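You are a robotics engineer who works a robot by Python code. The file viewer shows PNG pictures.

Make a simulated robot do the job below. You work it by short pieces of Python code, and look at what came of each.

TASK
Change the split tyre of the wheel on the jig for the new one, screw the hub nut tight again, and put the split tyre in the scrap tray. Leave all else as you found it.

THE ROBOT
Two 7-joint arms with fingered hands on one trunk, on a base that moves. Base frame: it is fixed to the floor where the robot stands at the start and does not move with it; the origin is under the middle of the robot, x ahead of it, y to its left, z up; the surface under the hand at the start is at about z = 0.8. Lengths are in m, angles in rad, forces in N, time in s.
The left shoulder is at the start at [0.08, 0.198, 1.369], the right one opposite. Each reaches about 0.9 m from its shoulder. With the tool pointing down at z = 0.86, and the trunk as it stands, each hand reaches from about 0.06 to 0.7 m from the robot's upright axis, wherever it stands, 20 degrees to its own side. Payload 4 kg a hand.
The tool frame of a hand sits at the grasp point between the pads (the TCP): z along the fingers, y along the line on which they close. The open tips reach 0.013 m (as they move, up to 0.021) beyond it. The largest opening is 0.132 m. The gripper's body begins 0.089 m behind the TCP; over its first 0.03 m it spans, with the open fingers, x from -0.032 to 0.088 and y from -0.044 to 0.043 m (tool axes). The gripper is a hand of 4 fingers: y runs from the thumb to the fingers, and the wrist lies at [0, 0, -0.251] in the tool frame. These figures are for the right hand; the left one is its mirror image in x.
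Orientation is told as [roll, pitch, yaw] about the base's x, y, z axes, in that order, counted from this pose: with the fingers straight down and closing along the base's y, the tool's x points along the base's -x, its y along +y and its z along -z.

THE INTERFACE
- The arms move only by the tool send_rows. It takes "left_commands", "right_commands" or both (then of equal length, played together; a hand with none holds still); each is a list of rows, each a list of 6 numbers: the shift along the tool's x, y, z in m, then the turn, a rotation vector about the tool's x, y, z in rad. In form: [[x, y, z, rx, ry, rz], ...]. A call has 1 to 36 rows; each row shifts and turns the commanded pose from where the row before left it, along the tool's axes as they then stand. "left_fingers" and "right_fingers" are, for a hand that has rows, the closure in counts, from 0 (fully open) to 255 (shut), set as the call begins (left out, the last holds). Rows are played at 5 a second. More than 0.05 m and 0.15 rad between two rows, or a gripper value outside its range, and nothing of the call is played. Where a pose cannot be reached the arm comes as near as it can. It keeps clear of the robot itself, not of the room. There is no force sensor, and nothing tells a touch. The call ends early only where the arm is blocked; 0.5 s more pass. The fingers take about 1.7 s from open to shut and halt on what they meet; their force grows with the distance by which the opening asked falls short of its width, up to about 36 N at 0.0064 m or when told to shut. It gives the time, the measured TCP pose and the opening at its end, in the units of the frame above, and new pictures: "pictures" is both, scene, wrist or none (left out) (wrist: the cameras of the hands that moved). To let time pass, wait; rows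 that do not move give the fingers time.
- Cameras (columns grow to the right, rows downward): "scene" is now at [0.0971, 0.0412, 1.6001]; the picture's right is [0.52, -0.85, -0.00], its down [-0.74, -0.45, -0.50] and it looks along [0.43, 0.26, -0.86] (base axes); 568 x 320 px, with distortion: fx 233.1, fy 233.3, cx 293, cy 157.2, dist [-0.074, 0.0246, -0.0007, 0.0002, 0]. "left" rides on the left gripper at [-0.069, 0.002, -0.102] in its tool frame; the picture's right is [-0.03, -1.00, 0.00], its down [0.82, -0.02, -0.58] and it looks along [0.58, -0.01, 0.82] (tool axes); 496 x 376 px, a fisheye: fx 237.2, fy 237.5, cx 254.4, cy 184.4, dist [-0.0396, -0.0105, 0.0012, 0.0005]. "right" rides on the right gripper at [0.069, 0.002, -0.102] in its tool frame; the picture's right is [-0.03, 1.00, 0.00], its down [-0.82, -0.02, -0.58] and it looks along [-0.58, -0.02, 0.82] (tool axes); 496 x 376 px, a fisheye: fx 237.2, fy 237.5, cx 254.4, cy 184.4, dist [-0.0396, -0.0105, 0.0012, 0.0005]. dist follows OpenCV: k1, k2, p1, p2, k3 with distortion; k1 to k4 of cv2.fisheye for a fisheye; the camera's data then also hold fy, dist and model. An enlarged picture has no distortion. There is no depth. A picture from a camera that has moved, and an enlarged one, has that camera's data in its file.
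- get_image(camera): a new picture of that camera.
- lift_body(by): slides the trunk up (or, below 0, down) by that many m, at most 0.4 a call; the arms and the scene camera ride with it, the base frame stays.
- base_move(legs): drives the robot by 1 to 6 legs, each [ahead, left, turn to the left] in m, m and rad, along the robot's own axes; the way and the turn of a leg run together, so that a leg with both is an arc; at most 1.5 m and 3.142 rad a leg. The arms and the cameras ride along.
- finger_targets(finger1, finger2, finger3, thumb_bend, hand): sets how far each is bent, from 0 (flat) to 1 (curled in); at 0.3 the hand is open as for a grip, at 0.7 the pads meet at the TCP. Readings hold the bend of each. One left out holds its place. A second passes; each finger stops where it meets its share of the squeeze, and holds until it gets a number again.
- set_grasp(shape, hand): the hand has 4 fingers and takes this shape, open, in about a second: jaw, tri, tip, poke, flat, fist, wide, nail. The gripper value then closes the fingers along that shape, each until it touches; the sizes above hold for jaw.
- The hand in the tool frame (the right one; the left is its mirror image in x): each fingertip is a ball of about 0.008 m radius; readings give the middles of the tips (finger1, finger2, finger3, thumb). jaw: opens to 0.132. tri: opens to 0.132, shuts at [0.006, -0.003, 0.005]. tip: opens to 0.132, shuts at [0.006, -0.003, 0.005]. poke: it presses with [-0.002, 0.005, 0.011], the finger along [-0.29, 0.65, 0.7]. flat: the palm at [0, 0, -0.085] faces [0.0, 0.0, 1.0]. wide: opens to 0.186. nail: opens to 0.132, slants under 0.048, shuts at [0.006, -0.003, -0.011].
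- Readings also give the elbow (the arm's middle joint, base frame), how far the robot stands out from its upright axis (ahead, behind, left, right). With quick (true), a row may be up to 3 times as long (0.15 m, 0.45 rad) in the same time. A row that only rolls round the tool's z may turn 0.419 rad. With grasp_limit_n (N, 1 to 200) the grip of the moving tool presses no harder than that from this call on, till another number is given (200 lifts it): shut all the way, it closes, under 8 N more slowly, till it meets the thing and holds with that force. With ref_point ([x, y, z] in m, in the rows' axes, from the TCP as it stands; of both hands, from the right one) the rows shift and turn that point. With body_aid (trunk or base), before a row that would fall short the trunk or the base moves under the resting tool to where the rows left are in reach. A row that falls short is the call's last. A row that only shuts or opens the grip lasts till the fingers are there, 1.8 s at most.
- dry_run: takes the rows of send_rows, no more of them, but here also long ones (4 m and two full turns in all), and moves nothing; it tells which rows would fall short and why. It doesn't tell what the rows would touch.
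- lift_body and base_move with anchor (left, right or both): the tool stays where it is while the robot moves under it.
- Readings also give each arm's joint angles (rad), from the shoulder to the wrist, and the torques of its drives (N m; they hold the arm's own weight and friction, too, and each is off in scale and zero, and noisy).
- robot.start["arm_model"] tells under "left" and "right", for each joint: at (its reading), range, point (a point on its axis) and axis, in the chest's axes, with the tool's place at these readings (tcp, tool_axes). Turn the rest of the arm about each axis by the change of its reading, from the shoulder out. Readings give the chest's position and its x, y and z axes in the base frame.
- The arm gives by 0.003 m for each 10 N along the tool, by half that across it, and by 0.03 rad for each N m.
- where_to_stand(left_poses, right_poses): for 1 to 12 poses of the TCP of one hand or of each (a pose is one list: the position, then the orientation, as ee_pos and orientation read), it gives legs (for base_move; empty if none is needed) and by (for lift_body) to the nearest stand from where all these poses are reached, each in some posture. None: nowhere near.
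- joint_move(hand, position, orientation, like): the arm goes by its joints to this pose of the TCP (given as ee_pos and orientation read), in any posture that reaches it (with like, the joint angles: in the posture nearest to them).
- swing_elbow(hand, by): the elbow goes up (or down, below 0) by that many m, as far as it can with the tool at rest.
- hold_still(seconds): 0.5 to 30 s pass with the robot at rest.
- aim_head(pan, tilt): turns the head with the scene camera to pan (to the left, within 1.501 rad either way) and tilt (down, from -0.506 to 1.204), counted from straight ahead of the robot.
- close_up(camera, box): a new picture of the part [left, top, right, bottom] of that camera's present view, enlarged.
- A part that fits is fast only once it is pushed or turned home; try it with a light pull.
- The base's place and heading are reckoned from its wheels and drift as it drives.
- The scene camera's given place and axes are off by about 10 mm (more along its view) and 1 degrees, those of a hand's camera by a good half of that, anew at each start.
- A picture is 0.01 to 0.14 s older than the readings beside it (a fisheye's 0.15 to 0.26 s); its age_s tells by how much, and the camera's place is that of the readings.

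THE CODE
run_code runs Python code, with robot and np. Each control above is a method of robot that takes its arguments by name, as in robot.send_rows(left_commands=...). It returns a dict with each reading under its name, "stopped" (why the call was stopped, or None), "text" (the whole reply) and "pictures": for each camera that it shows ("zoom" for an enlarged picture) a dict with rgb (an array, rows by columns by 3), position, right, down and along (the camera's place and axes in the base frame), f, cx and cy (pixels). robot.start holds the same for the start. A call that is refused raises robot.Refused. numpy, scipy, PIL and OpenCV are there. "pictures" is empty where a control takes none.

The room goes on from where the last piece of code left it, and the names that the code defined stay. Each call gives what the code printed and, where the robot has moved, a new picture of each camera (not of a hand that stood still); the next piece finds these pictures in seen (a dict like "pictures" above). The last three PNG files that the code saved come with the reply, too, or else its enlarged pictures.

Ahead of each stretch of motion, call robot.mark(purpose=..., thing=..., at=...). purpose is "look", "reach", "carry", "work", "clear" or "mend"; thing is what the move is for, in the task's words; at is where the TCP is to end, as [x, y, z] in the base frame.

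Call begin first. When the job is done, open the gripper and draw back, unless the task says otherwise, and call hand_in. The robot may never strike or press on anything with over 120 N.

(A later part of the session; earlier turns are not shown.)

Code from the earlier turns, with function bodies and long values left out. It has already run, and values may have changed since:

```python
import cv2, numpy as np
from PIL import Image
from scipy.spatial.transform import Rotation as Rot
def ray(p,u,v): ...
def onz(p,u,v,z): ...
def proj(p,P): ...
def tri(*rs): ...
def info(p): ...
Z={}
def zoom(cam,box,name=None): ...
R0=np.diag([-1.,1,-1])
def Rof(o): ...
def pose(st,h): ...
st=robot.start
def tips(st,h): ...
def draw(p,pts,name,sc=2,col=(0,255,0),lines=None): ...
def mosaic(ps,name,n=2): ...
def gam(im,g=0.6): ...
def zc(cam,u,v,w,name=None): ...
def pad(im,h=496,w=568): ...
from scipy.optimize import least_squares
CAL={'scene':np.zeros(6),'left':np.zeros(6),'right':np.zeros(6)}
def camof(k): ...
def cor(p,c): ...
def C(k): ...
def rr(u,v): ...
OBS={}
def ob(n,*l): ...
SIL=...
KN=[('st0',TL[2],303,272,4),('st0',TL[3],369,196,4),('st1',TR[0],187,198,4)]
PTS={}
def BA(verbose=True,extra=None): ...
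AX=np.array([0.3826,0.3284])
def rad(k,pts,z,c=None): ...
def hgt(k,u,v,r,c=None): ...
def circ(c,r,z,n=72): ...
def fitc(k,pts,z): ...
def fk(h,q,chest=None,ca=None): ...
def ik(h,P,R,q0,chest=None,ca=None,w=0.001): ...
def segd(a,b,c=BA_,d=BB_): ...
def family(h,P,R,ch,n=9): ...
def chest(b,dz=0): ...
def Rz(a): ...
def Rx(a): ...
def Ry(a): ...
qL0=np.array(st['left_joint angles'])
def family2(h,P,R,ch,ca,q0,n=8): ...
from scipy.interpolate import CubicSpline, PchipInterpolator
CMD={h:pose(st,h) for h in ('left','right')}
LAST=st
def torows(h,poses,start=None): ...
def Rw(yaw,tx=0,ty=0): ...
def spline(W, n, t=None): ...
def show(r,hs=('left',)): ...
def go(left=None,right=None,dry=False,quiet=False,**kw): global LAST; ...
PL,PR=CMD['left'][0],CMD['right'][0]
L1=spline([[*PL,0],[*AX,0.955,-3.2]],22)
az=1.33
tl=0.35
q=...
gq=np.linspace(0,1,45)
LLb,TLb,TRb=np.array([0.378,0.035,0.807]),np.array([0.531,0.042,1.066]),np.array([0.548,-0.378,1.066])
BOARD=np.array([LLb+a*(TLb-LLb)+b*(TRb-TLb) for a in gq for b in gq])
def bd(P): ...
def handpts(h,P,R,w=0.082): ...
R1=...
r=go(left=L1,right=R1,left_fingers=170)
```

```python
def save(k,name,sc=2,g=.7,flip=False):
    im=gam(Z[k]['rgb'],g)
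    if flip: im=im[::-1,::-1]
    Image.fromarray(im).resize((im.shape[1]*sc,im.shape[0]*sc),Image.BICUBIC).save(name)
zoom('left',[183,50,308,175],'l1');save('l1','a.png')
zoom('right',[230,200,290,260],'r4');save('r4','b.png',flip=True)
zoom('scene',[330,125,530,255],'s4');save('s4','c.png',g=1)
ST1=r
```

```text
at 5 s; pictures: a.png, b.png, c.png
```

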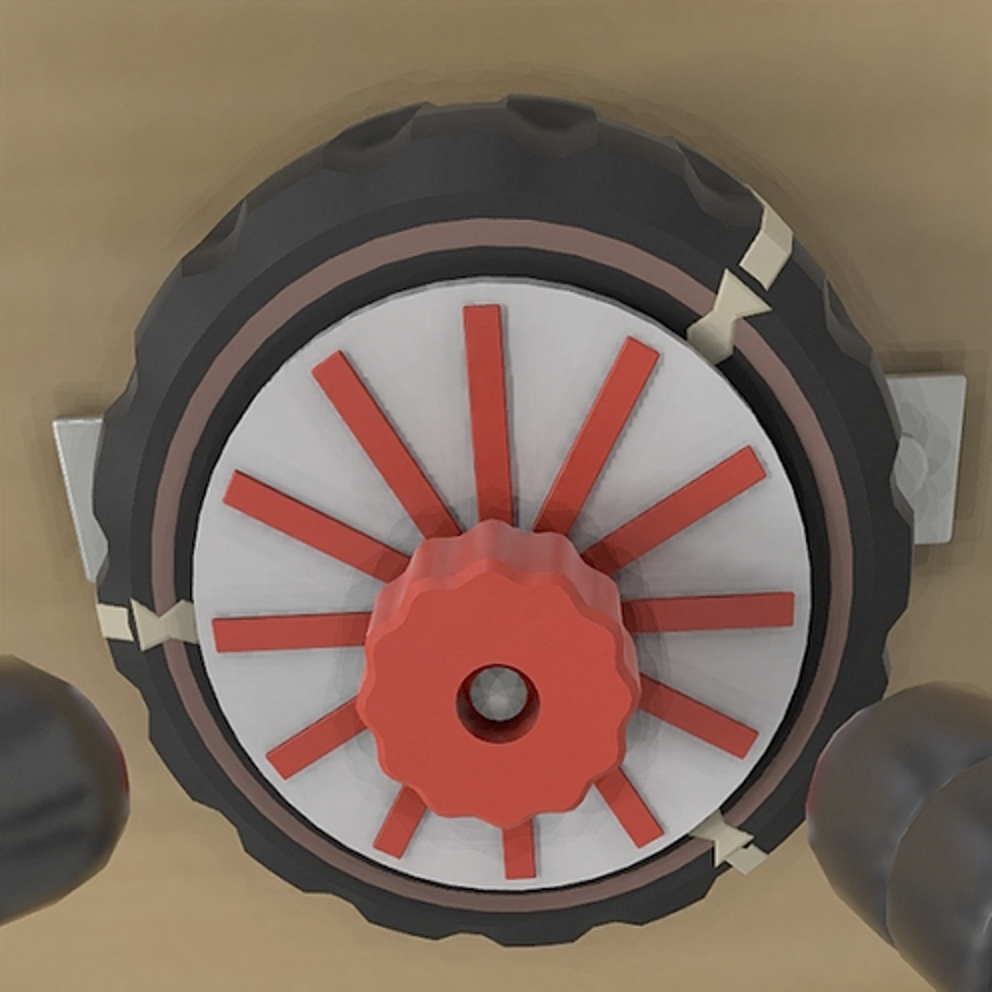

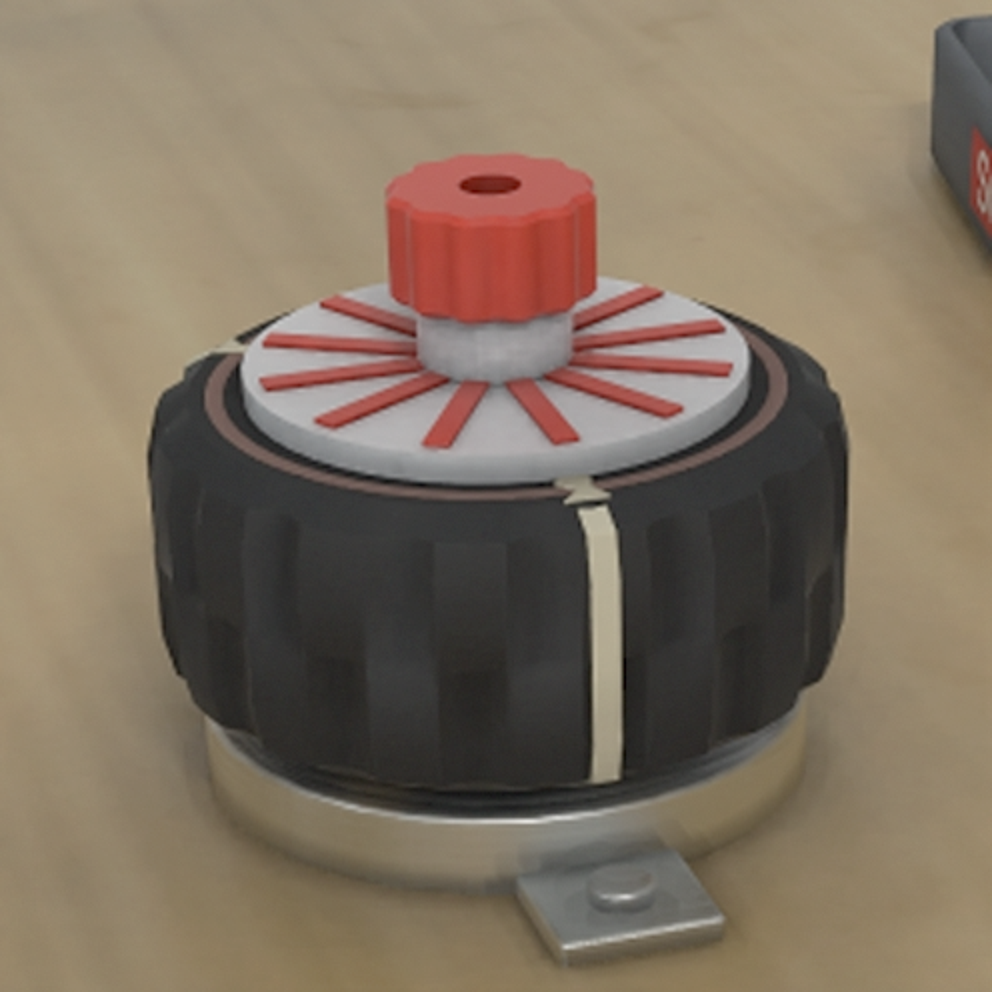

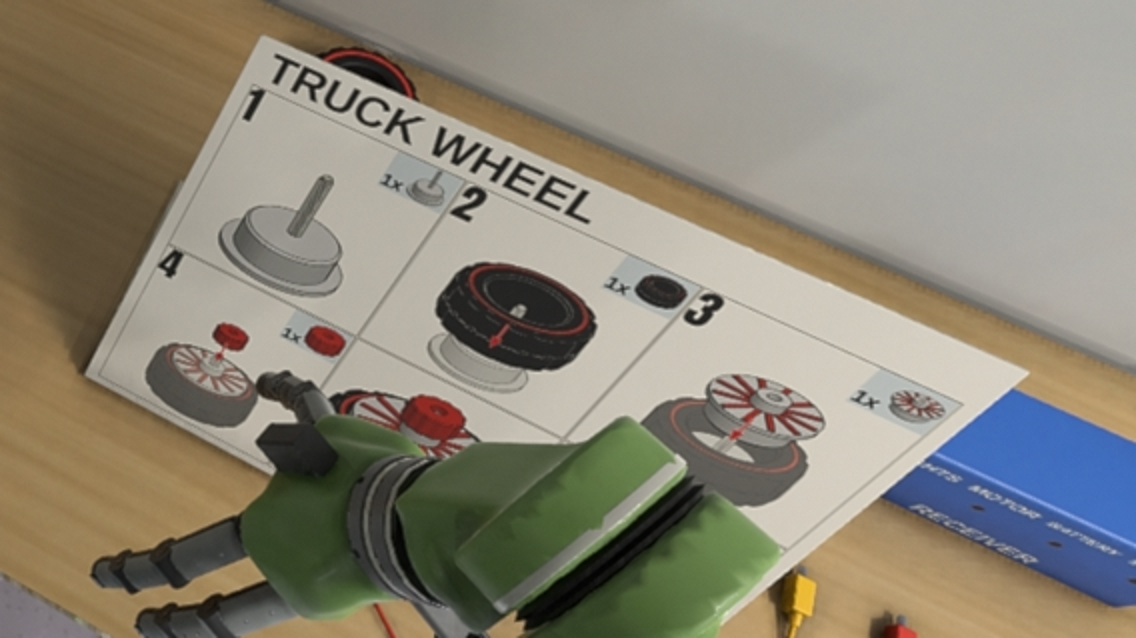

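```python
def h2(u,v): return ((u-0.5)/2,(v-0.5)/2)
l1s={0:(214,635),11:(231,486),10:(326,362),9:(482,305),8:(643,344),7:(758,461),6:(793,608),5:(750,744),4:(651,841),3:(521,878),2:(388,853),1:(277,766)}
r4s={0:(567,441),11:(435,446),10:(322,422),9:(262,384),8:(265,340),7:(326,301),1:(677,412),2:(730,369),3:(722,326),4:(657,291)}
for i,a in l1s.items(): ob('sp%d'%i,('l1',*h2(*a),1.5))
for i,a in r4s.items(): ob('sp%d'%i,('r4',*rr(*a),1.5))
ob('nut',('l1',*h2(498,703),1),('r4',*rr(490,184),1))
ob('plR2',('l1',*h2(53,421)),('r4',*rr(563,950)));ob('plR1',('r4',*rr(725,918)));ob('boltR',('r4',*rr(620,884)))
def intool(p,r,h):
    P,R=pose(r,h);return R.T@(p['position']-P),R.T@np.array([p['right'],p['down'],p['along']]).T
print(intool(Z['l0'],st,'left'),intool(Z['l1'],ST1,'left'),sep='\n')
VN={}
def vid(k): return (k[0],)+tuple(np.round(Z[k]['position'],4))
def mv(p,n,piv):
    q=dict(p);Rn=Rot.from_rotvec(n[3:]).as_matrix()
    q['position']=piv+Rn@(p['position']-piv)+n[:3]
    for a in('right','down','along'):q[a]=Rn@p[a]
    return q
CT={'left':intool(Z['l0'],st,'left'),'right':intool(Z['r0'],st,'right')}
def toolof(p,h):
    A=np.array([p['right'],p['down'],p['along']]).T;R=A@CT[h][1].T
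    U,_,Vt=np.linalg.svd(R);R=U@Vt
    return p['position']-R@CT[h][0],R
def pivot(k): return Z[k]['position'] if k[0]=='s' else toolof(Z[k],camof(k))[0]
def C(k):
    p=cor(Z[k],camof(k))
    return mv(p,VN[vid(k)],pivot(k)) if vid(k) in VN else p
def BA(verbose=True,extra=None):
    names=list(OBS)
    X0=[PTS[n] if n in PTS else tri(*[ray(C(k),u,v) for k,u,v,s in OBS[n]])[0] for n in names]
    cams=['scene','left','right']
    keys=sorted({o[0] for n in names for o in OBS[n]}|{k[0] for k in KN})
    views=sorted({vid(k) for k in keys});nv=len(views);piv={k:pivot(k) for k in keys};vi={k:views.index(vid(k)) for k in keys}
    byk={k:[(i,u,v,s) for i,n in enumerate(names) for kk,u,v,s in OBS[n] if kk==k] for k in keys}
    byk={k:np.array(v) for k,v in byk.items() if v}
    sil=[(k,P,np.array([[ray(Z[k],u,v)[1]@Z[k][a] for a in('right','down','along')] for u,v in l])) for k,P,l in SIL]
    def res(x,det=False):
        cal={c:x[6*i:6*i+6] for i,c in enumerate(cams)}
        N=x[19:19+6*nv].reshape(-1,6);X=x[19+6*nv:].reshape(-1,3)
        G={k:mv(cor(Z[k],cal[camof(k)]),N[vi[k]],piv[k]) for k in keys}
        out=[];lab=[]
        for c in cams:
            s=np.array([.01,.01,.015,.017,.017,.017])*(1 if c=='scene' else .6)
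            out+=list(cal[c]/s);lab+=['prior'+c]*6
        out+=list((N/np.array([.001]*3+[.003]*3)).ravel());lab+=['view']*(6*nv)
        for k,a in byk.items():
            out+=list(((proj(G[k],X[a[:,0].astype(int)])-a[:,1:3])/a[:,3:4]).ravel());lab+=[names[int(i)]+':'+k for i in a[:,0] for _ in(0,1)]
        for k,P,u,v,s in KN:
            out+=list((proj(G[k],P)[0]-(u,v))/(s*1.5));lab+=['kn'+k]*2
        for k,P,D in sil:
            g=cor(Z[k],cal[camof(k)]);d=D@np.array([g['right'],g['down'],g['along']])
            out+=list((np.linalg.norm(np.cross(P-g['position'],d),axis=1)-x[18])/0.001);lab+=['sil'+k]*len(d)
        out.append((x[18]-.008)/.001);lab.append('rad')
        if extra:
            e=extra(dict(zip(names,X)),G);out+=list(e);lab+=['extra']*len(e)
        return (np.array(out),lab) if det else np.array(out)
    x0=np.concatenate([CAL[c] for c in cams]+[[.008]]+[VN.get(v,np.zeros(6)) for v in views]+X0)
    s=least_squares(res,x0,x_scale=0.01,loss='soft_l1',f_scale=2,max_nfev=15)
    for i,c in enumerate(cams): CAL[c]=s.x[6*i:6*i+6]
    for v,n in zip(views,s.x[19:19+6*nv].reshape(-1,6)): VN[v]=n
    for n,P in zip(names,s.x[19+6*nv:].reshape(-1,3)): PTS[n]=P
    r,lab=res(s.x,True);sd=np.sqrt(np.diag(np.linalg.inv(s.jac.T@s.jac)))
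    if verbose:
        for i,c in enumerate(cams):print(c,CAL[c],sd[6*i:6*i+6])
        print('rad',s.x[18],'rms',np.sqrt(np.mean(r**2)),[(l,round(float(v),1)) for l,v in zip(lab,r) if abs(v)>2])
        for v in views:print(v[0],VN[v])
        for i,n in enumerate(names):
            if not n.startswith('sp'):print(n,PTS[n],sd[19+6*nv+3*i:22+6*nv+3*i])
        print('spokes',np.mean([PTS['sp%d'%i] for i in range(12)],0))
def level(X,G):
    S=np.array([X['sp%d'%i] for i in range(12)]);m=S.mean(0)
    return np.r_[(S[:,2]-m[2])/0.0003,(X['nut'][:2]-m[:2])/0.0003]
BA(extra=level)
```

```text
(array([-0.069 ,  0.0027, -0.1008]), array([[-0.0251,  0.8161,  0.5775],
       [-0.9997, -0.0209, -0.0138],
       [ 0.0009, -0.5776,  0.8163]]))
(array([-0.0696,  0.0033, -0.1032]), array([[-0.0233,  0.8159,  0.5778],
       [-0.9998, -0.0195, -0.0127],
       [ 0.0009, -0.5778,  0.8162]]))
scene [-0.0035  0.0025 -0.0001 -0.0326  0.0184 -0.0074] [0.0053 0.0048 0.0028 0.0066 0.0071 0.0053]
left [ 0.0073 -0.0035  0.0153  0.0033  0.0092 -0.0024] [0.0009 0.0007 0.0006 0.0044 0.0049 0.0028]
right [ 0.0006  0.0013 -0.0083 -0.0076  0.0069  0.0044] [0.0007 0.0007 0.0007 0.0031 0.0037 0.0025]
rad 0.008238937504262276 rms 0.44489928916757526 [('view', 3.1)]
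l [ 0.0003 -0.0004 -0.0006 -0.0009 -0.001   0.0092]
l [ 0.0005  0.0006  0.0003  0.0011 -0.0009 -0.0015]
r [-0.0003  0.0006  0.0003  0.0021  0.0018 -0.0013]
r [-0.     -0.0005  0.0002 -0.0004  0.0005  0.0013]
s [-0.      0.     -0.     -0.0009  0.0003 -0.0001]
nut [0.3827 0.3291 0.8869] [0.0007 0.0007 0.0011]
boltR [0.3847 0.2734 0.8061] [0.0008 0.0012 0.0013]
plR1 [0.3972 0.264  0.8034] [0.0008 0.0012 0.0014]
plR2 [0.3734 0.2625 0.8032] [0.0007 0.0008 0.0012]
trayFL [0.6812 0.5476 0.8268] [0.0051 0.0068 0.0072]
trayFR [0.6533 0.3881 0.831 ] [0.0057 0.0055 0.0087]
trayNR [0.5157 0.407  0.8327] [0.0023 0.0036 0.0048]
boardLL [0.3788 0.0346 0.8047] [0.0017 0.0015 0.0035]
baseFL [0.5711 0.0424 0.8013] [0.0012 0.0015 0.0032]
boardTL [0.5287 0.0412 1.0646] [0.001  0.0015 0.0024]
frame1 [0.5137 0.0316 1.0383] [0.0009 0.0014 0.0022]
spokes [0.3827 0.329  0.8625]
at 5 s; pictures: none, as the robot has not moved
```

```python
def camtool(h):
    p={'position':CT[h][0],'right':CT[h][1][:,0],'down':CT[h][1][:,1],'along':CT[h][1][:,2]}
    return cor(p,h)
def T_(k):
    p=dict(Z[k]);c=camtool(camof(k));p.update({a:c[a] for a in('position','right','down','along')});return p
def wtool(k):
    h=camof(k);g=C(k);c=camtool(h)
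    R=np.array([g['right'],g['down'],g['along']]).T@np.array([c['right'],c['down'],c['along']])
    return g['position']-R@c['position'],R
Pt,Rt=wtool('l1');print(Pt,Rot.from_matrix(Rt@CMD['left'][1].T).as_rotvec(),Pt-CMD['left'][0])
print('nut in tool',Rt.T@(PTS['nut']-Pt))
print(camtool('left'))
zoom('left',[140,105,350,255],'l1t')
def ballsil(p,P,r=0.0082):
    d=P-p['position'];L=np.linalg.norm(d);d/=L;a=np.cross(d,[0.3,0.5,0.8]);a/=np.linalg.norm(a);b=np.cross(d,a)
    t=np.linspace(0,2*np.pi,40)[:,None];return P+r*(np.cos(t)*a+np.sin(t)*b)
p=T_('l1t');y=0.0433/2+0.008
p['rgb']=gam(p['rgb'])
draw(p,None,'a.png',lines=[ballsil(p,np.array([x,s*y,0.005])) for x in(-.018,.018) for s in(-1,1)])
AX=PTS['nut'][:2].copy()
print('nut bottom',hgt('r4',*rr(500,323),0.016),'nut top edge',hgt('r4',*rr(500,220),0.0155))
print('boss bottom',hgt('r4',*rr(495,381),0.0115),'disc top',hgt('r4',*rr(500,457),0.036),'disc bottom',hgt('r4',*rr(500,483),0.036))
print('tyre bottom',hgt('r4',*rr(500,790),0.049),'jig top',hgt('r4',*rr(480,823),0.046),'jig bottom',hgt('r4',*rr(480,888),0.046))
def sild(k,u,v,c=None):
    c=AX if c is None else c
    o,d=ray(C(k),u,v);n=np.array([-d[1],d[0]])/np.linalg.norm(d[:2]);t=(c-o[:2])@d[:2]/(d[:2]@d[:2]);return round(float((o[:2]-c)@n),4),round(float(o[2]+t*d[2]),4)
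for nme,a,b in [('nut',(387,240),(597,240)),('boss',(417,340),(573,335)),('tyre',(150,500),(848,500)),('disc',(242,385),(750,375)),('jig',(207,750),(806,735))]: print(nme,sild('r4',*rr(*a)),sild('r4',*rr(*b)))
```

```text
[0.3818 0.3288 0.9552] [ 0.003  -0.0015  0.0122] [-0.0008  0.0004  0.0002]
nut in tool [ 0.0008 -0.0001  0.0682]
{'position': array([-0.0632, -0.0047, -0.0863]), 'right': array([-0.0324, -0.9995, -0.0052]), 'down': array([ 0.8179, -0.0235, -0.575 ]), 'along': array([ 0.5745, -0.0229,  0.8182])}
nut bottom [0.3797 0.3133 0.8729] nut top edge [0.3803 0.3137 0.887 ]
boss bottom [0.3798 0.3179 0.8629] disc top [0.3745 0.294  0.8616] disc bottom [0.3744 0.294  0.8579]
tyre bottom [0.3702 0.2817 0.8186] jig top [0.368  0.2854 0.8119] jig bottom [0.3677 0.2856 0.8017]
nut (0.0146, 0.8796) (-0.0147, 0.8788)
boss (0.011, 0.865) (-0.0111, 0.8651)
tyre (0.0504, 0.8441) (-0.0504, 0.8411)
disc (0.0361, 0.86) (-0.0361, 0.8594)
jig (0.0452, 0.8038) (-0.045, 0.8034)
at 5 s; pictures: a.png
```

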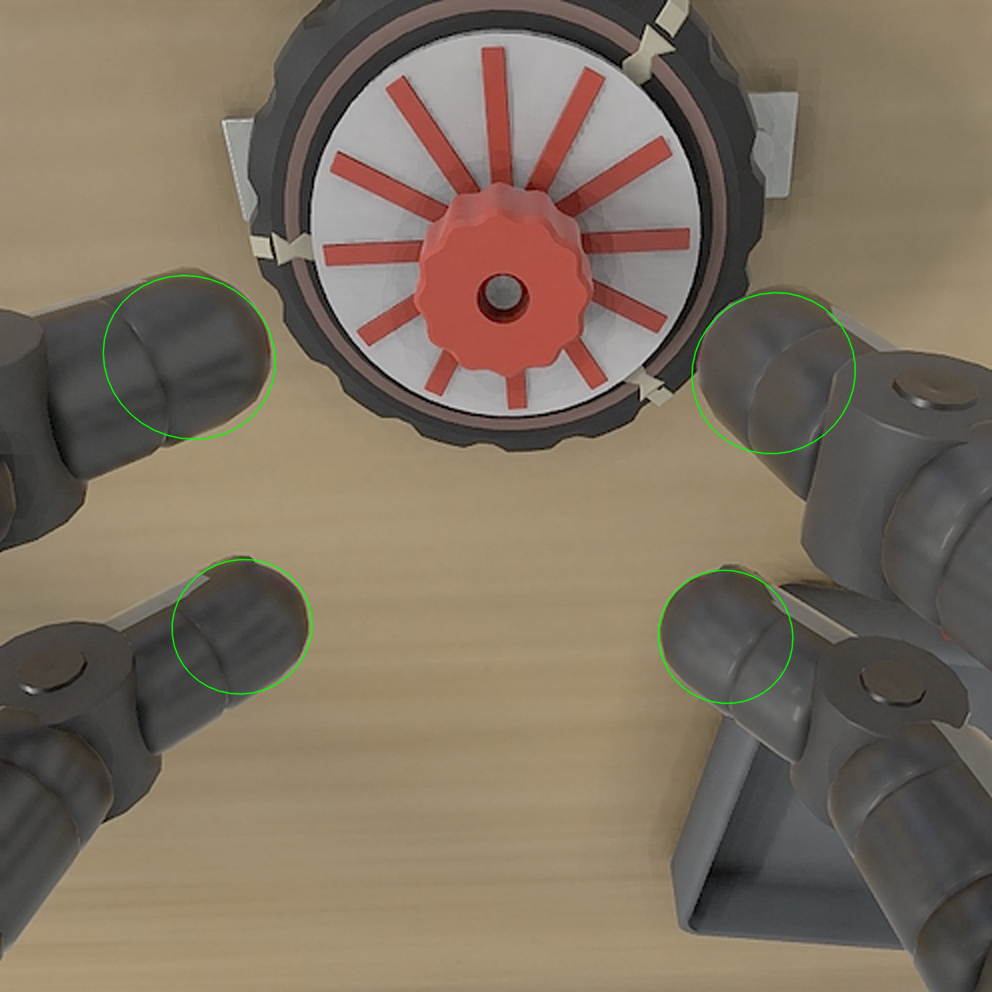

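```python
JX=CMD['left'][0][:2]+[0.0008,0.0002]
print(JX)
L2=spline([[*CMD['left'][0],-3.2],[*JX,0.8853,-6.4]],22)
r=robot.dry_run(left_commands=torows('left',L2));print(r['text'])
r=go(left=L2)
zoom('left',[180,110,320,250],'l2');zoom('right',[230,205,290,265],'r5')
save('l2','a.png');save('r5','b.png',flip=True)
```

```text
[0.3834 0.3286]
every row is in reach
left fingertips at the last pose, as now bent (base frame): [[0.403, 0.357, 0.879], [0.367, 0.361, 0.879], [0.36, 0.301, 0.879], [0.396, 0.297, 0.879]]
t 7.9 stopped stopped in row 13 (left hand): the arm was blocked (arm near the robot's body); the commanded pose is now the measured one chest [0.0001, 0.0001, 1.3608]
left pos [0.3823 0.3282 0.9174] err [-0.0011 -0.0004  0.0321] roterr [ 0.0044 -0.0036  1.5898] gap 0.0433
  q [0.407, -0.752, 1.475, 1.075, 2.327, 2.253, -1.318] tau [0.01, 3.57, 10.08, 4.58, 0.03, -0.03, 0.02] bend [0.57, 0.57, 0.57, 0.57]
at 8 s; pictures: scene, left, a.png, b.png
```

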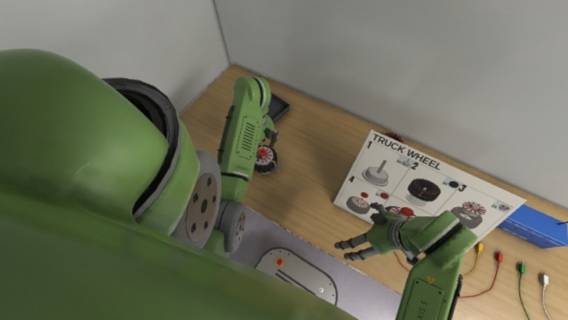

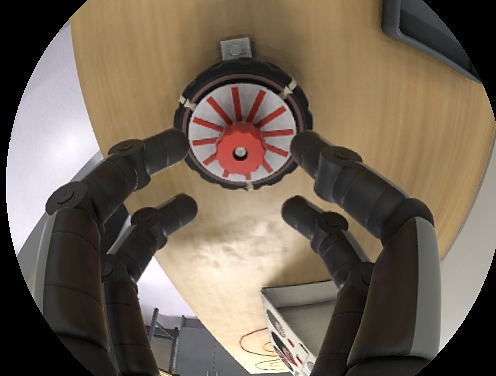

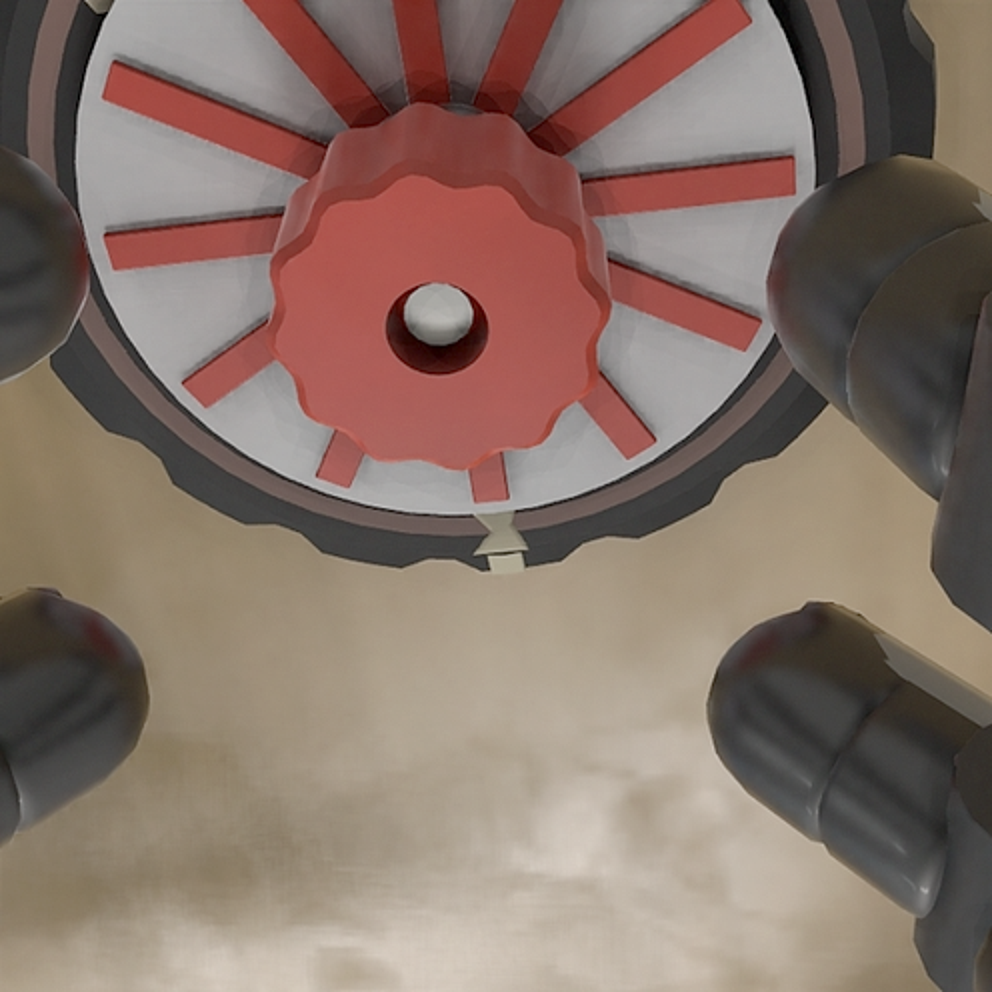

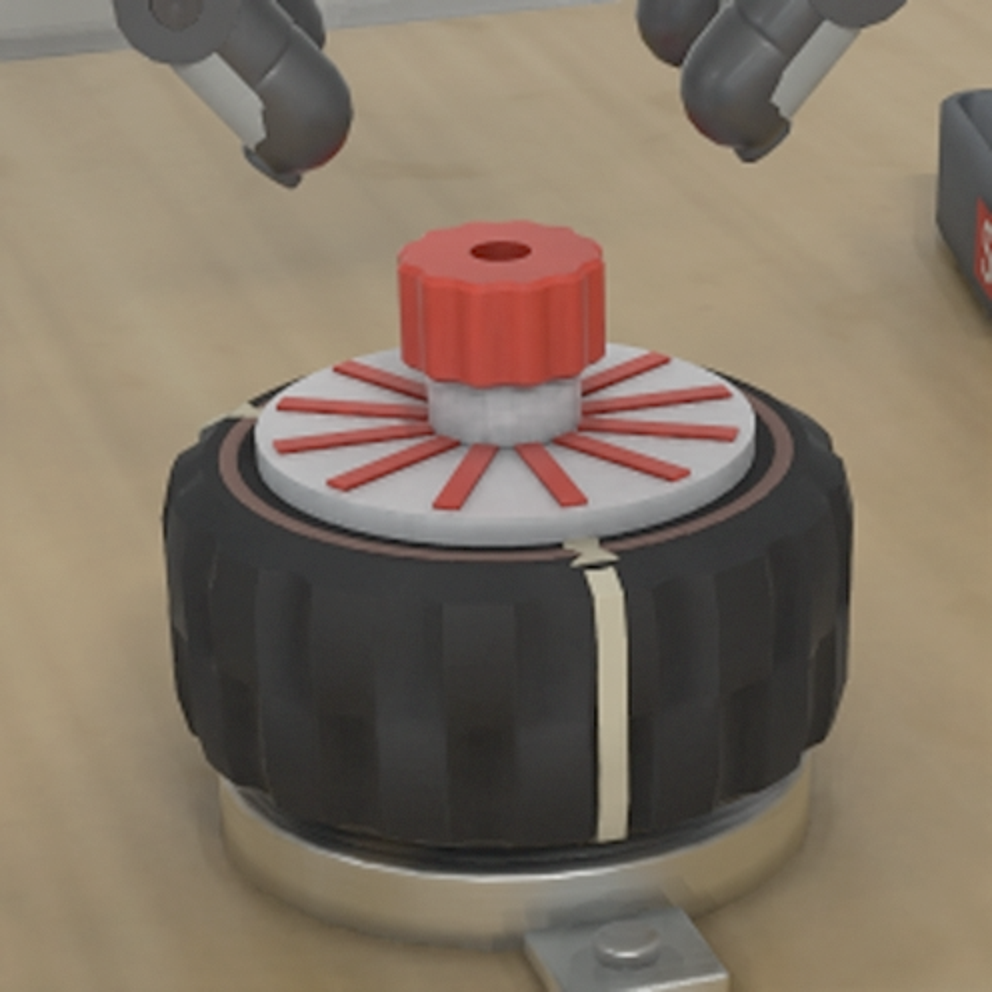

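```python
print(r['text'])
print(fk('left',r['left_joint angles'],r['chest position'])[2])
for z in (0.917,0.885,0.84):
    for q in family2('left',np.r_[AX,z],Rof([0,0,-np.pi]),r['chest position'],None,np.r_[qL0[:6],0]):
        print(z,np.round(q,2),np.round(fk('left',q,r['chest position'])[2][2:4],3).tolist())
```

```text
time: 7.9
left_ee_pos: [0.3823, 0.3282, 0.9174]
left_orientation: [0.001, -0.005, 1.473]
left_finger_gap: 0.0433
left_shape: jaw
left_bend: [0.57, 0.57, 0.57, 0.57]
left_fingertips: [[-0.0179, 0.0294, 0.005], [0.0186, 0.0309, 0.0047], [0.0178, -0.0295, 0.0052], [-0.018, -0.0297, 0.0051]]
left_joint angles: [0.407, -0.752, 1.475, 1.075, 2.327, 2.253, -1.318]
left_joint torques: [0.01, 3.57, 10.08, 4.58, 0.03, -0.03, 0.02]
left_elbow: [0.1023, 0.2084, 1.1379]
right_ee_pos: [0.293, -0.0601, 0.9724]
right_orientation: [0.0, -0.351, 1.325]
right_finger_gap: 0.1318
right_shape: jaw
right_bend: [0.3, 0.3, 0.3, 0.3]
right_fingertips: [[0.0183, 0.0743, 0.0049], [-0.0186, 0.0736, 0.0056], [-0.0178, -0.0737, 0.0048], [0.0185, -0.0739, 0.0049]]
right_joint angles: [-0.267, -0.995, 1.08, 1.951, 2.594, 2.335, -0.239]
right_joint torques: [0.35, -0.58, 8.94, 5.7, 0.25, 0.08, -0.01]
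right_elbow: [-0.0099, -0.2236, 1.1068]
left joints allow a turn about the tool's z of: [0.0, -4.712]
trunk travel left (down, up): [-0.771, 0.069]
robot x, y, heading: [-0.0017, 0.0016, 0.003]
stands out: [0.452, 0.275, 0.424, 0.301]
chest position: [0.0001, 0.0001, 1.3608]
chest axes: [[1.0, 0.0, -0.0007], [0.0, 1.0, -0.0003], [0.0007, 0.0003, 1.0]]
head pan, tilt: [0.552, 1.042]
stopped in row 13 (left hand): the arm was blocked (arm near the robot's body); the commanded pose is now the measured one
[[ 0.077   0.1958  1.461 ]
 [ 0.077   0.1958  1.361 ]
 [-0.0283  0.1504  1.2383]
 [ 0.0984  0.2051  1.1362]
 [ 0.1933  0.246   1.1231]
 [ 0.3789  0.326   1.1698]
 [ 0.3789  0.3264  1.0998]]
0.917 [ 0.41 -0.34  0.75  1.62  1.92  2.78 -0.06] [[0.026, 0.174, 1.202], [0.118, 0.214, 1.063]]
0.917 [ 0.41 -0.5   1.05  1.41  2.12  2.55  0.14] [[0.003, 0.163, 1.214], [0.111, 0.211, 1.089]]
0.917 [ 0.41 -0.66  1.34  1.17  2.27  2.34  0.29] [[-0.018, 0.154, 1.229], [0.104, 0.208, 1.121]]
0.917 [ 0.41 -0.81  1.64  0.89  2.4   2.13  0.42] [[-0.035, 0.147, 1.245], [0.101, 0.206, 1.158]]
0.885 [ 0.41  0.25 -0.43  2.24  1.87  2.83 -0.11] [[0.115, 0.212, 1.198], [0.12, 0.214, 1.027]]
0.885 [ 0.41  0.1  -0.14  2.1   1.85  2.86 -0.13] [[0.093, 0.203, 1.194], [0.12, 0.215, 1.025]]
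0.885 [ 0.41 -0.05  0.16  1.93  1.91  2.79 -0.07] [[0.069, 0.192, 1.193], [0.118, 0.214, 1.03]]
0.885 [ 0.41 -0.21  0.45  1.75  2.03  2.66  0.04] [[0.045, 0.182, 1.197], [0.115, 0.212, 1.043]]
0.885 [ 0.41 -0.37  0.75  1.55  2.15  2.51  0.17] [[0.022, 0.172, 1.204], [0.109, 0.21, 1.062]]
0.885 [ 0.41 -0.53  1.05  1.33  2.27  2.34  0.29] [[-0.0, 0.162, 1.216], [0.105, 0.208, 1.088]]
0.885 [ 0.41 -0.68  1.34  1.08  2.39  2.16  0.4 ] [[-0.019, 0.154, 1.23], [0.101, 0.207, 1.12]]
0.885 [ 0.41 -0.81  1.64  0.79  2.49  1.98  0.51] [[-0.034, 0.147, 1.245], [0.102, 0.207, 1.158]]
0.84 [ 0.41  0.21 -0.43  2.13  2.19  2.45  0.21] [[0.109, 0.21, 1.197], [0.108, 0.209, 1.025]]
0.84 [ 0.41  0.06 -0.14  1.99  2.18  2.47  0.2 ] [[0.087, 0.2, 1.193], [0.108, 0.209, 1.023]]
0.84 [ 0.41 -0.09  0.16  1.82  2.21  2.43  0.23] [[0.063, 0.19, 1.194], [0.107, 0.209, 1.029]]
0.84 [ 0.41 -0.24  0.45  1.64  2.27  2.35  0.28] [[0.04, 0.18, 1.198], [0.105, 0.208, 1.041]]
0.84 [ 0.41 -0.39  0.75  1.43  2.34  2.24  0.36] [[0.018, 0.17, 1.206], [0.102, 0.207, 1.061]]
0.84 [ 0.41 -0.54  1.05  1.2   2.42  2.1   0.44] [[-0.002, 0.161, 1.217], [0.101, 0.206, 1.087]]
0.84 [ 0.41 -0.67  1.34  0.93  2.51  1.94  0.53] [[-0.019, 0.154, 1.23], [0.102, 0.207, 1.12]]
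0.84 [ 0.41 -0.77  1.64  0.6   2.59  1.77  0.61] [[-0.031, 0.149, 1.241], [0.108, 0.209, 1.159]]
at 8 s; pictures: none, as the robot has not moved
```

```python
CMD['left']=pose(r,'left')
for rows in ([[0,0,0,0,0,0.15]]*10,[[0,0,0.008,0,0,0]]*4,[[0,0,0,0,0,-0.4]]*11,[[0,0,0.003,0,0,0.15]]*10):
    d=robot.dry_run(left_commands=rows);print(d['text'],'\n')
zoom('scene',[150,60,330,290],'sx');save('sx','a.png')
zoom('right',[330,200,496,376],'rx');save('rx','b.png',flip=True)
```

```text
every row is in reach
left fingertips at the last pose, as now bent (base frame): [[0.401, 0.358, 0.914], [0.365, 0.359, 0.914], [0.363, 0.299, 0.914], [0.399, 0.298, 0.914]] 

every row is in reach
left fingertips at the last pose, as now bent (base frame): [[0.354, 0.35, 0.882], [0.35, 0.314, 0.882], [0.41, 0.308, 0.882], [0.414, 0.344, 0.882]] 

every row is in reach
left fingertips at the last pose, as now bent (base frame): [[0.41, 0.349, 0.914], [0.377, 0.364, 0.914], [0.353, 0.308, 0.914], [0.386, 0.294, 0.914]] 

every row is in reach
left fingertips at the last pose, as now bent (base frame): [[0.401, 0.358, 0.884], [0.365, 0.359, 0.884], [0.363, 0.299, 0.884], [0.399, 0.298, 0.884]]
at 8 s; pictures: scene, a.png, b.png
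```

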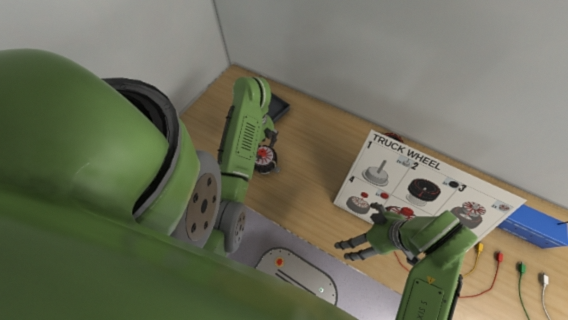

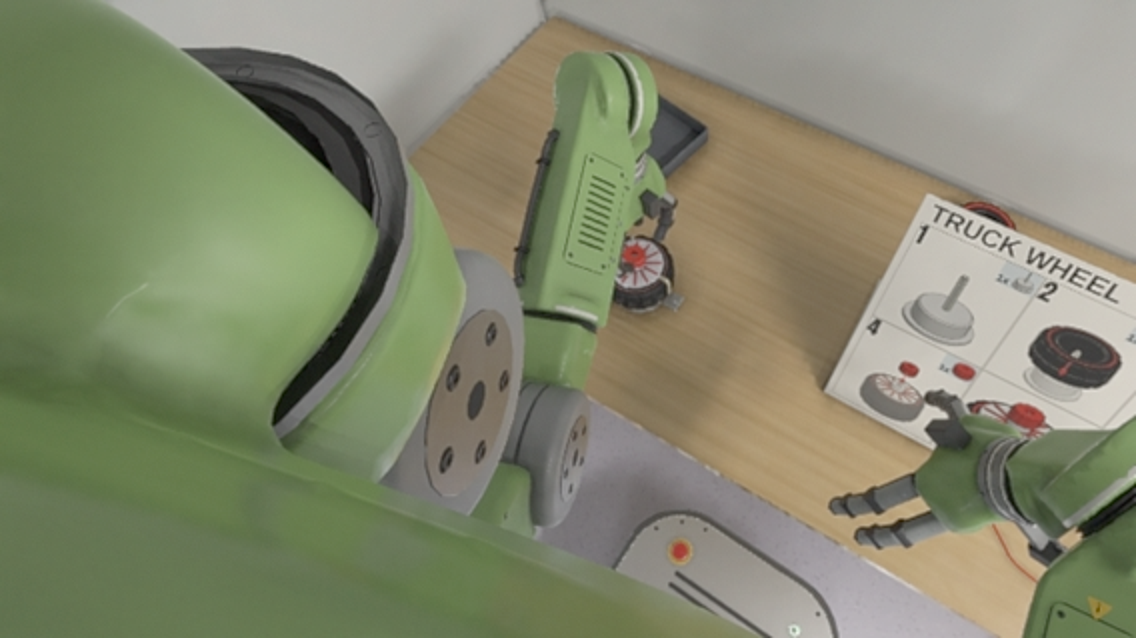

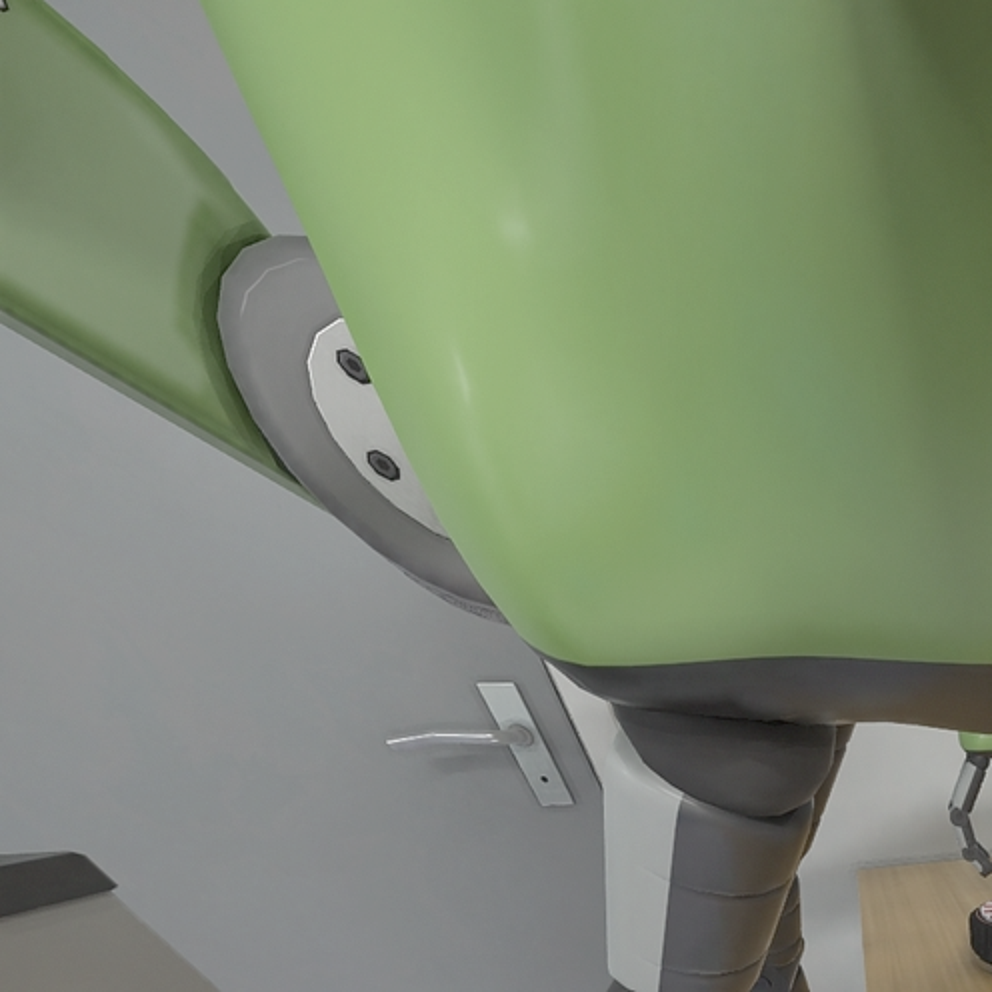

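```python
robot.mark(purpose='mend',thing='hub nut',at=[float(JX[0]),float(JX[1]),0.917])
r=robot.swing_elbow(hand='left',by=-0.06);LAST=r
print(r['text'])
```

```text
time: 8.8
left_ee_pos: [0.3823, 0.3282, 0.9177]
left_orientation: [0.001, -0.005, 1.473]
left_finger_gap: 0.0433
left_shape: jaw
left_bend: [0.57, 0.57, 0.57, 0.57]
left_fingertips: [[-0.0179, 0.0294, 0.005], [0.0186, 0.0309, 0.0047], [0.0178, -0.0295, 0.0052], [-0.018, -0.0297, 0.0051]]
left_joint angles: [0.407, -0.686, 1.374, 1.208, 2.206, 2.429, -1.438]
left_joint torques: [0.07, 4.15, 9.79, 4.46, 0.12, -0.16, 0.02]
left_elbow: [0.1054, 0.2106, 1.1079]
right_ee_pos: [0.293, -0.0601, 0.9727]
right_orientation: [0.0, -0.351, 1.325]
right_finger_gap: 0.1318
right_shape: jaw
right_bend: [0.3, 0.3, 0.3, 0.3]
right_fingertips: [[0.0183, 0.0743, 0.0049], [-0.0186, 0.0736, 0.0056], [-0.0178, -0.0737, 0.0048], [0.0185, -0.0739, 0.0049]]
right_joint angles: [-0.267, -1.066, 1.201, 1.918, 2.574, 2.363, -0.253]
right_joint torques: [0.4, 1.47, 8.8, 5.98, 0.38, 0.02, -0.02]
right_elbow: [-0.0084, -0.2219, 1.1052]
trunk travel left (down, up): [-0.771, 0.069]
robot x, y, heading: [-0.0017, 0.0016, 0.003]
stands out: [0.452, 0.275, 0.424, 0.302]
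chest position: [0.0008, 0.0008, 1.343]
chest axes: [[1.0, 0.0, -0.0007], [0.0, 1.0, -0.0003], [0.0007, 0.0003, 1.0]]
head pan, tilt: [0.552, 1.042]
at 9 s; pictures: scene
```

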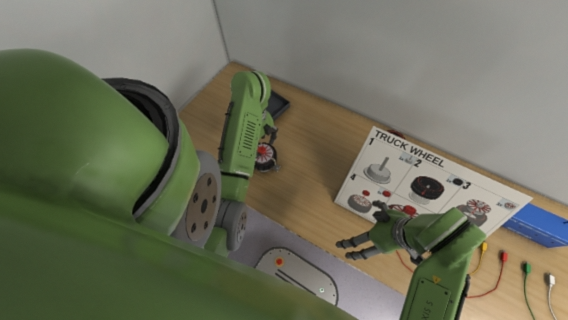

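```python
for i,a in {0:(490,500),1:(640,450),2:(752,336),3:(794,175),11:(333,482),10:(194,396),9:(110,251),8:(110,79)}.items(): ob('sp%d'%i,('l2',*h2(*a),1.5))
ob('nut',('l2',*h2(437,329),1))
BA(extra=level,verbose=False)
print(CAL,PTS['nut'])
for k in('l1','l2'):
    Pt,Rt=wtool(k);print(k,Pt,Rt[:,2],'nut in tool',Rt.T@(PTS['nut']-Pt),'world',PTS['nut']-Pt)
print(CMD['left'][0],CMD['left'][1][:,2])
```

```text
{'scene': array([-0.0032,  0.0026,  0.0001, -0.0324,  0.0183, -0.0085]), 'left': array([ 0.0071, -0.0034,  0.0153,  0.0041,  0.0098, -0.001 ]), 'right': array([ 0.0006,  0.0013, -0.0082, -0.0077,  0.0068,  0.004 ])} [0.3828 0.329  0.8866]
l1 [0.3819 0.3288 0.9551] [ 0.0015  0.0029 -1.    ] nut in tool [ 0.0008 -0.0001  0.0685] world [ 0.0009  0.0002 -0.0685]
l2 [0.3834 0.3285 0.9192] [ 0.0008  0.0046 -1.    ] nut in tool [-0.0003  0.0006  0.0326] world [-0.0005  0.0005 -0.0326]
[0.3823 0.3282 0.9174] [-0.0005  0.0051 -1.    ]
at 9 s; pictures: none, as the robot has not moved
```

```python
AX=PTS['nut'][:2].copy()
CMD['left']=(np.array([0.3832,0.3285,0.9190]),pose(LAST,'left')[1])
def yawof(R,near):
    M=R@R0.T;y=np.arctan2(M[1,0]-M[0,1],M[0,0]+M[1,1]);return y+2*np.pi*np.round((near-y)/2/np.pi)
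def cur(h,near):
    P,R=CMD[h];y=yawof(R,near);v=Rot.from_matrix(R@(Rz(y)@R0).T).as_rotvec();return [*P,y,v[0],v[1]]
robot.mark(purpose='reach',thing='hub nut',at=[float(AX[0]),float(AX[1]),0.885])
L2=spline([cur('left',-4.8),[*AX,0.8850,-6.2]],10)
r=go(left=L2)
zoom('left',[180,110,320,250],'l3');zoom('right',[230,205,290,265],'r5')
save('l3','a.png');save('r5','b.png',flip=True)
```

```text
t 11.4 stopped None chest [0.0008, 0.0007, 1.343]
left pos [0.3825 0.3295 0.8858] err [-0.0003  0.0005  0.0008] roterr [ 0.0006  0.0051 -0.0022] gap 0.0433
  q [0.414, -0.75, 1.471, 1.028, 2.375, 2.182, -2.669] tau [0.71, 3.31, 10.35, 4.73, 0.17, -0.09, 0.0] bend [0.57, 0.57, 0.57, 0.57]
at 11 s; pictures: scene, left, a.png, b.png
```

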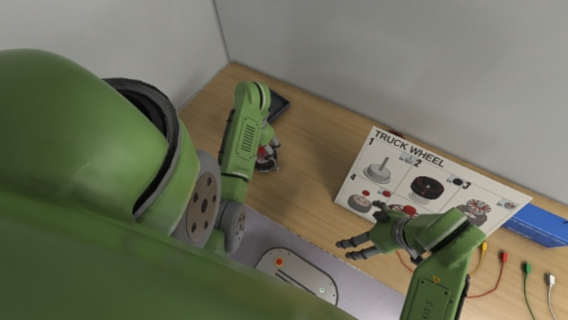

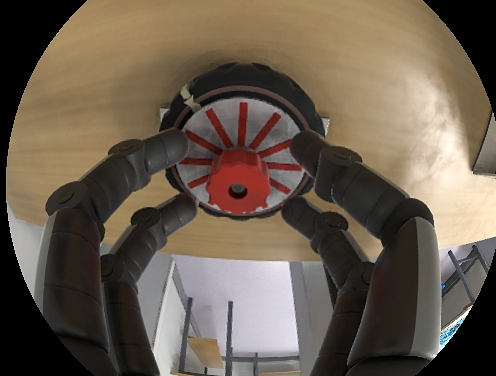

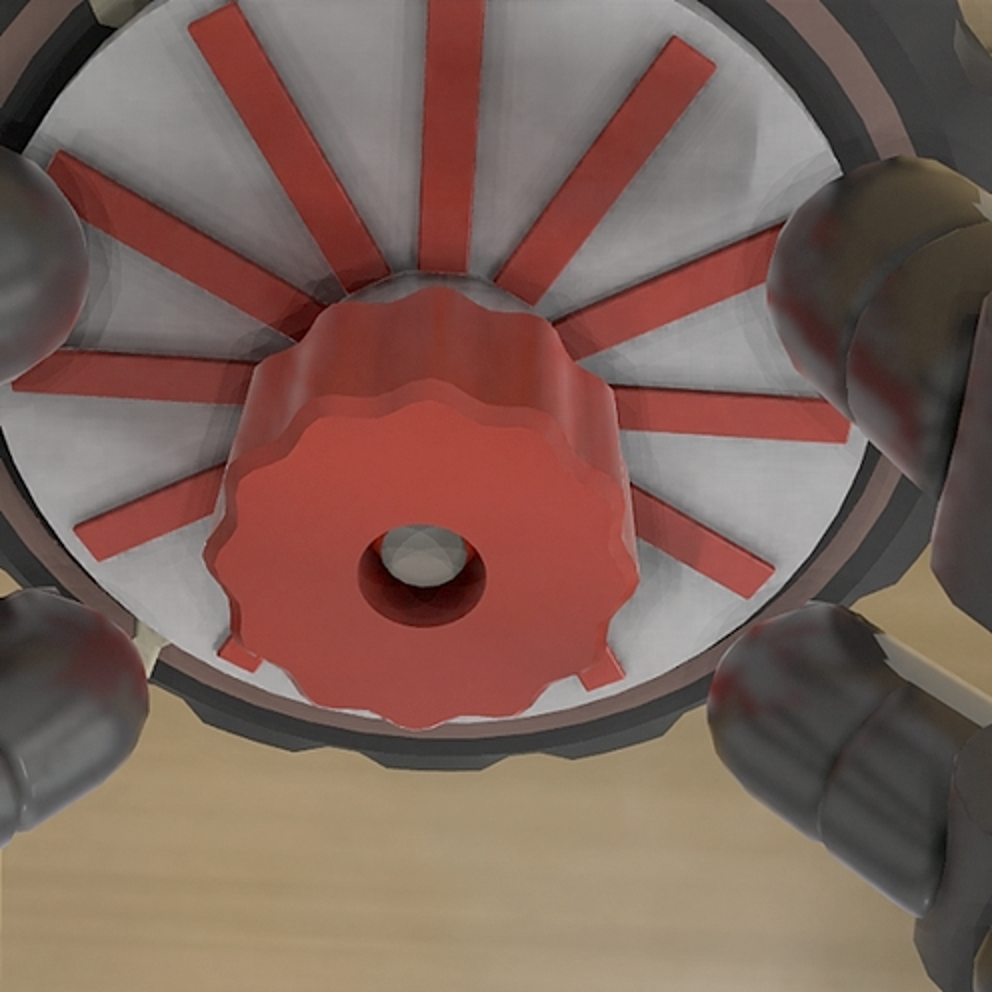

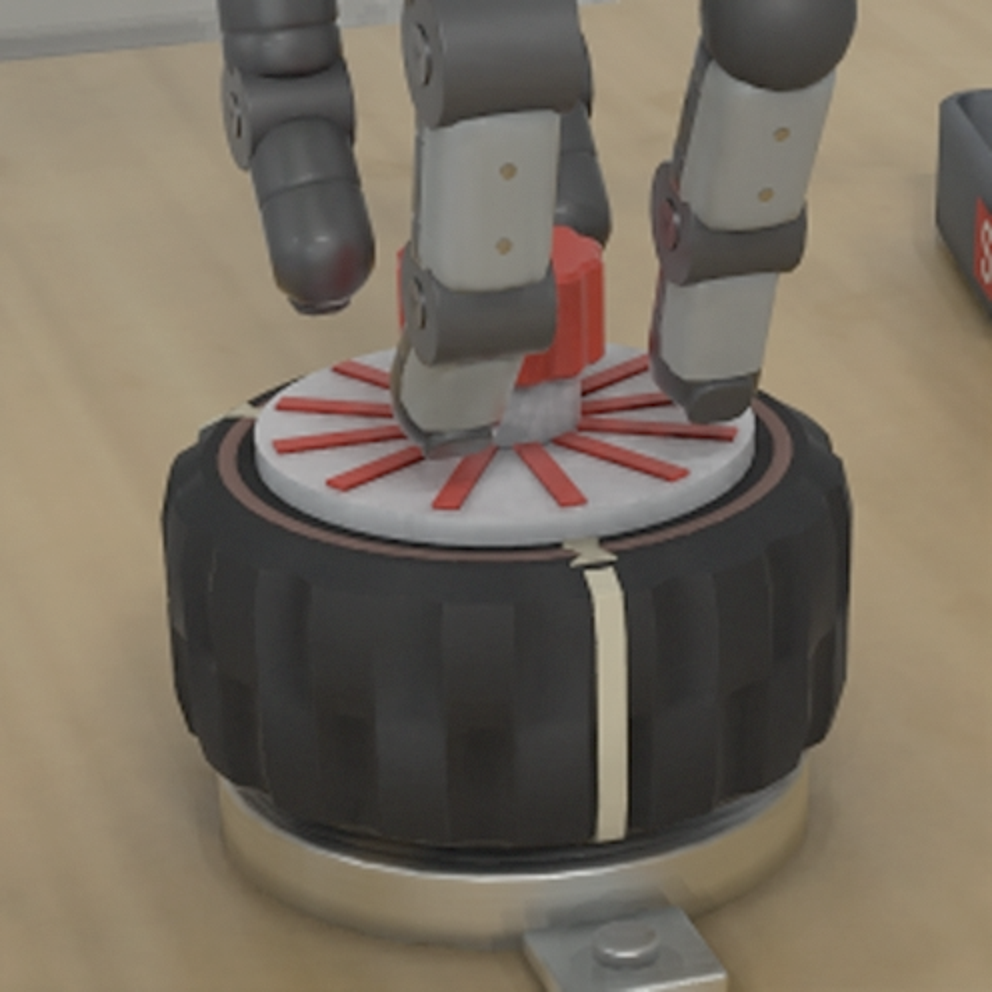

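```python
def intool_z(k,u,v,z):
    o,d=ray(T_(k),u,v);return o+d*(z-o[2])/d[2]
print('nut in tool',intool_z('l3',*h2(423,576),0.8850-0.8866))
robot.mark(purpose='work',thing='hub nut',at=[float(AX[0]),float(AX[1]),0.885])
r=go(left=[CMD['left']],left_fingers=255,grasp_limit_n=25)
print(r['left_fingertips'])
zoom('left',[180,110,320,250],'l4');zoom('right',[230,205,290,265],'r5')
save('l4','a.png');save('r5','b.png',flip=True)
```

```text
nut in tool [ 0.0004  0.0001 -0.0016]
t 13.3 stopped None chest [0.0008, 0.001, 1.343]
left pos [0.3824 0.3308 0.8831] err [-0.0004  0.0018 -0.0019] roterr [-0.0005  0.006  -0.0022] gap 0.0027
  q [0.412, -0.747, 1.468, 1.025, 2.375, 2.18, -2.665] tau [0.19, 4.88, 11.16, 5.47, 0.37, 0.05, -0.06] bend [0.71, 0.7, 0.7, 0.71]
[[-0.0178, 0.0065, 0.0035], [0.0185, 0.0076, 0.0044], [0.0172, -0.0079, 0.0047], [-0.0189, -0.0039, 0.0033]]
at 13 s; pictures: scene, left, a.png, b.png
```

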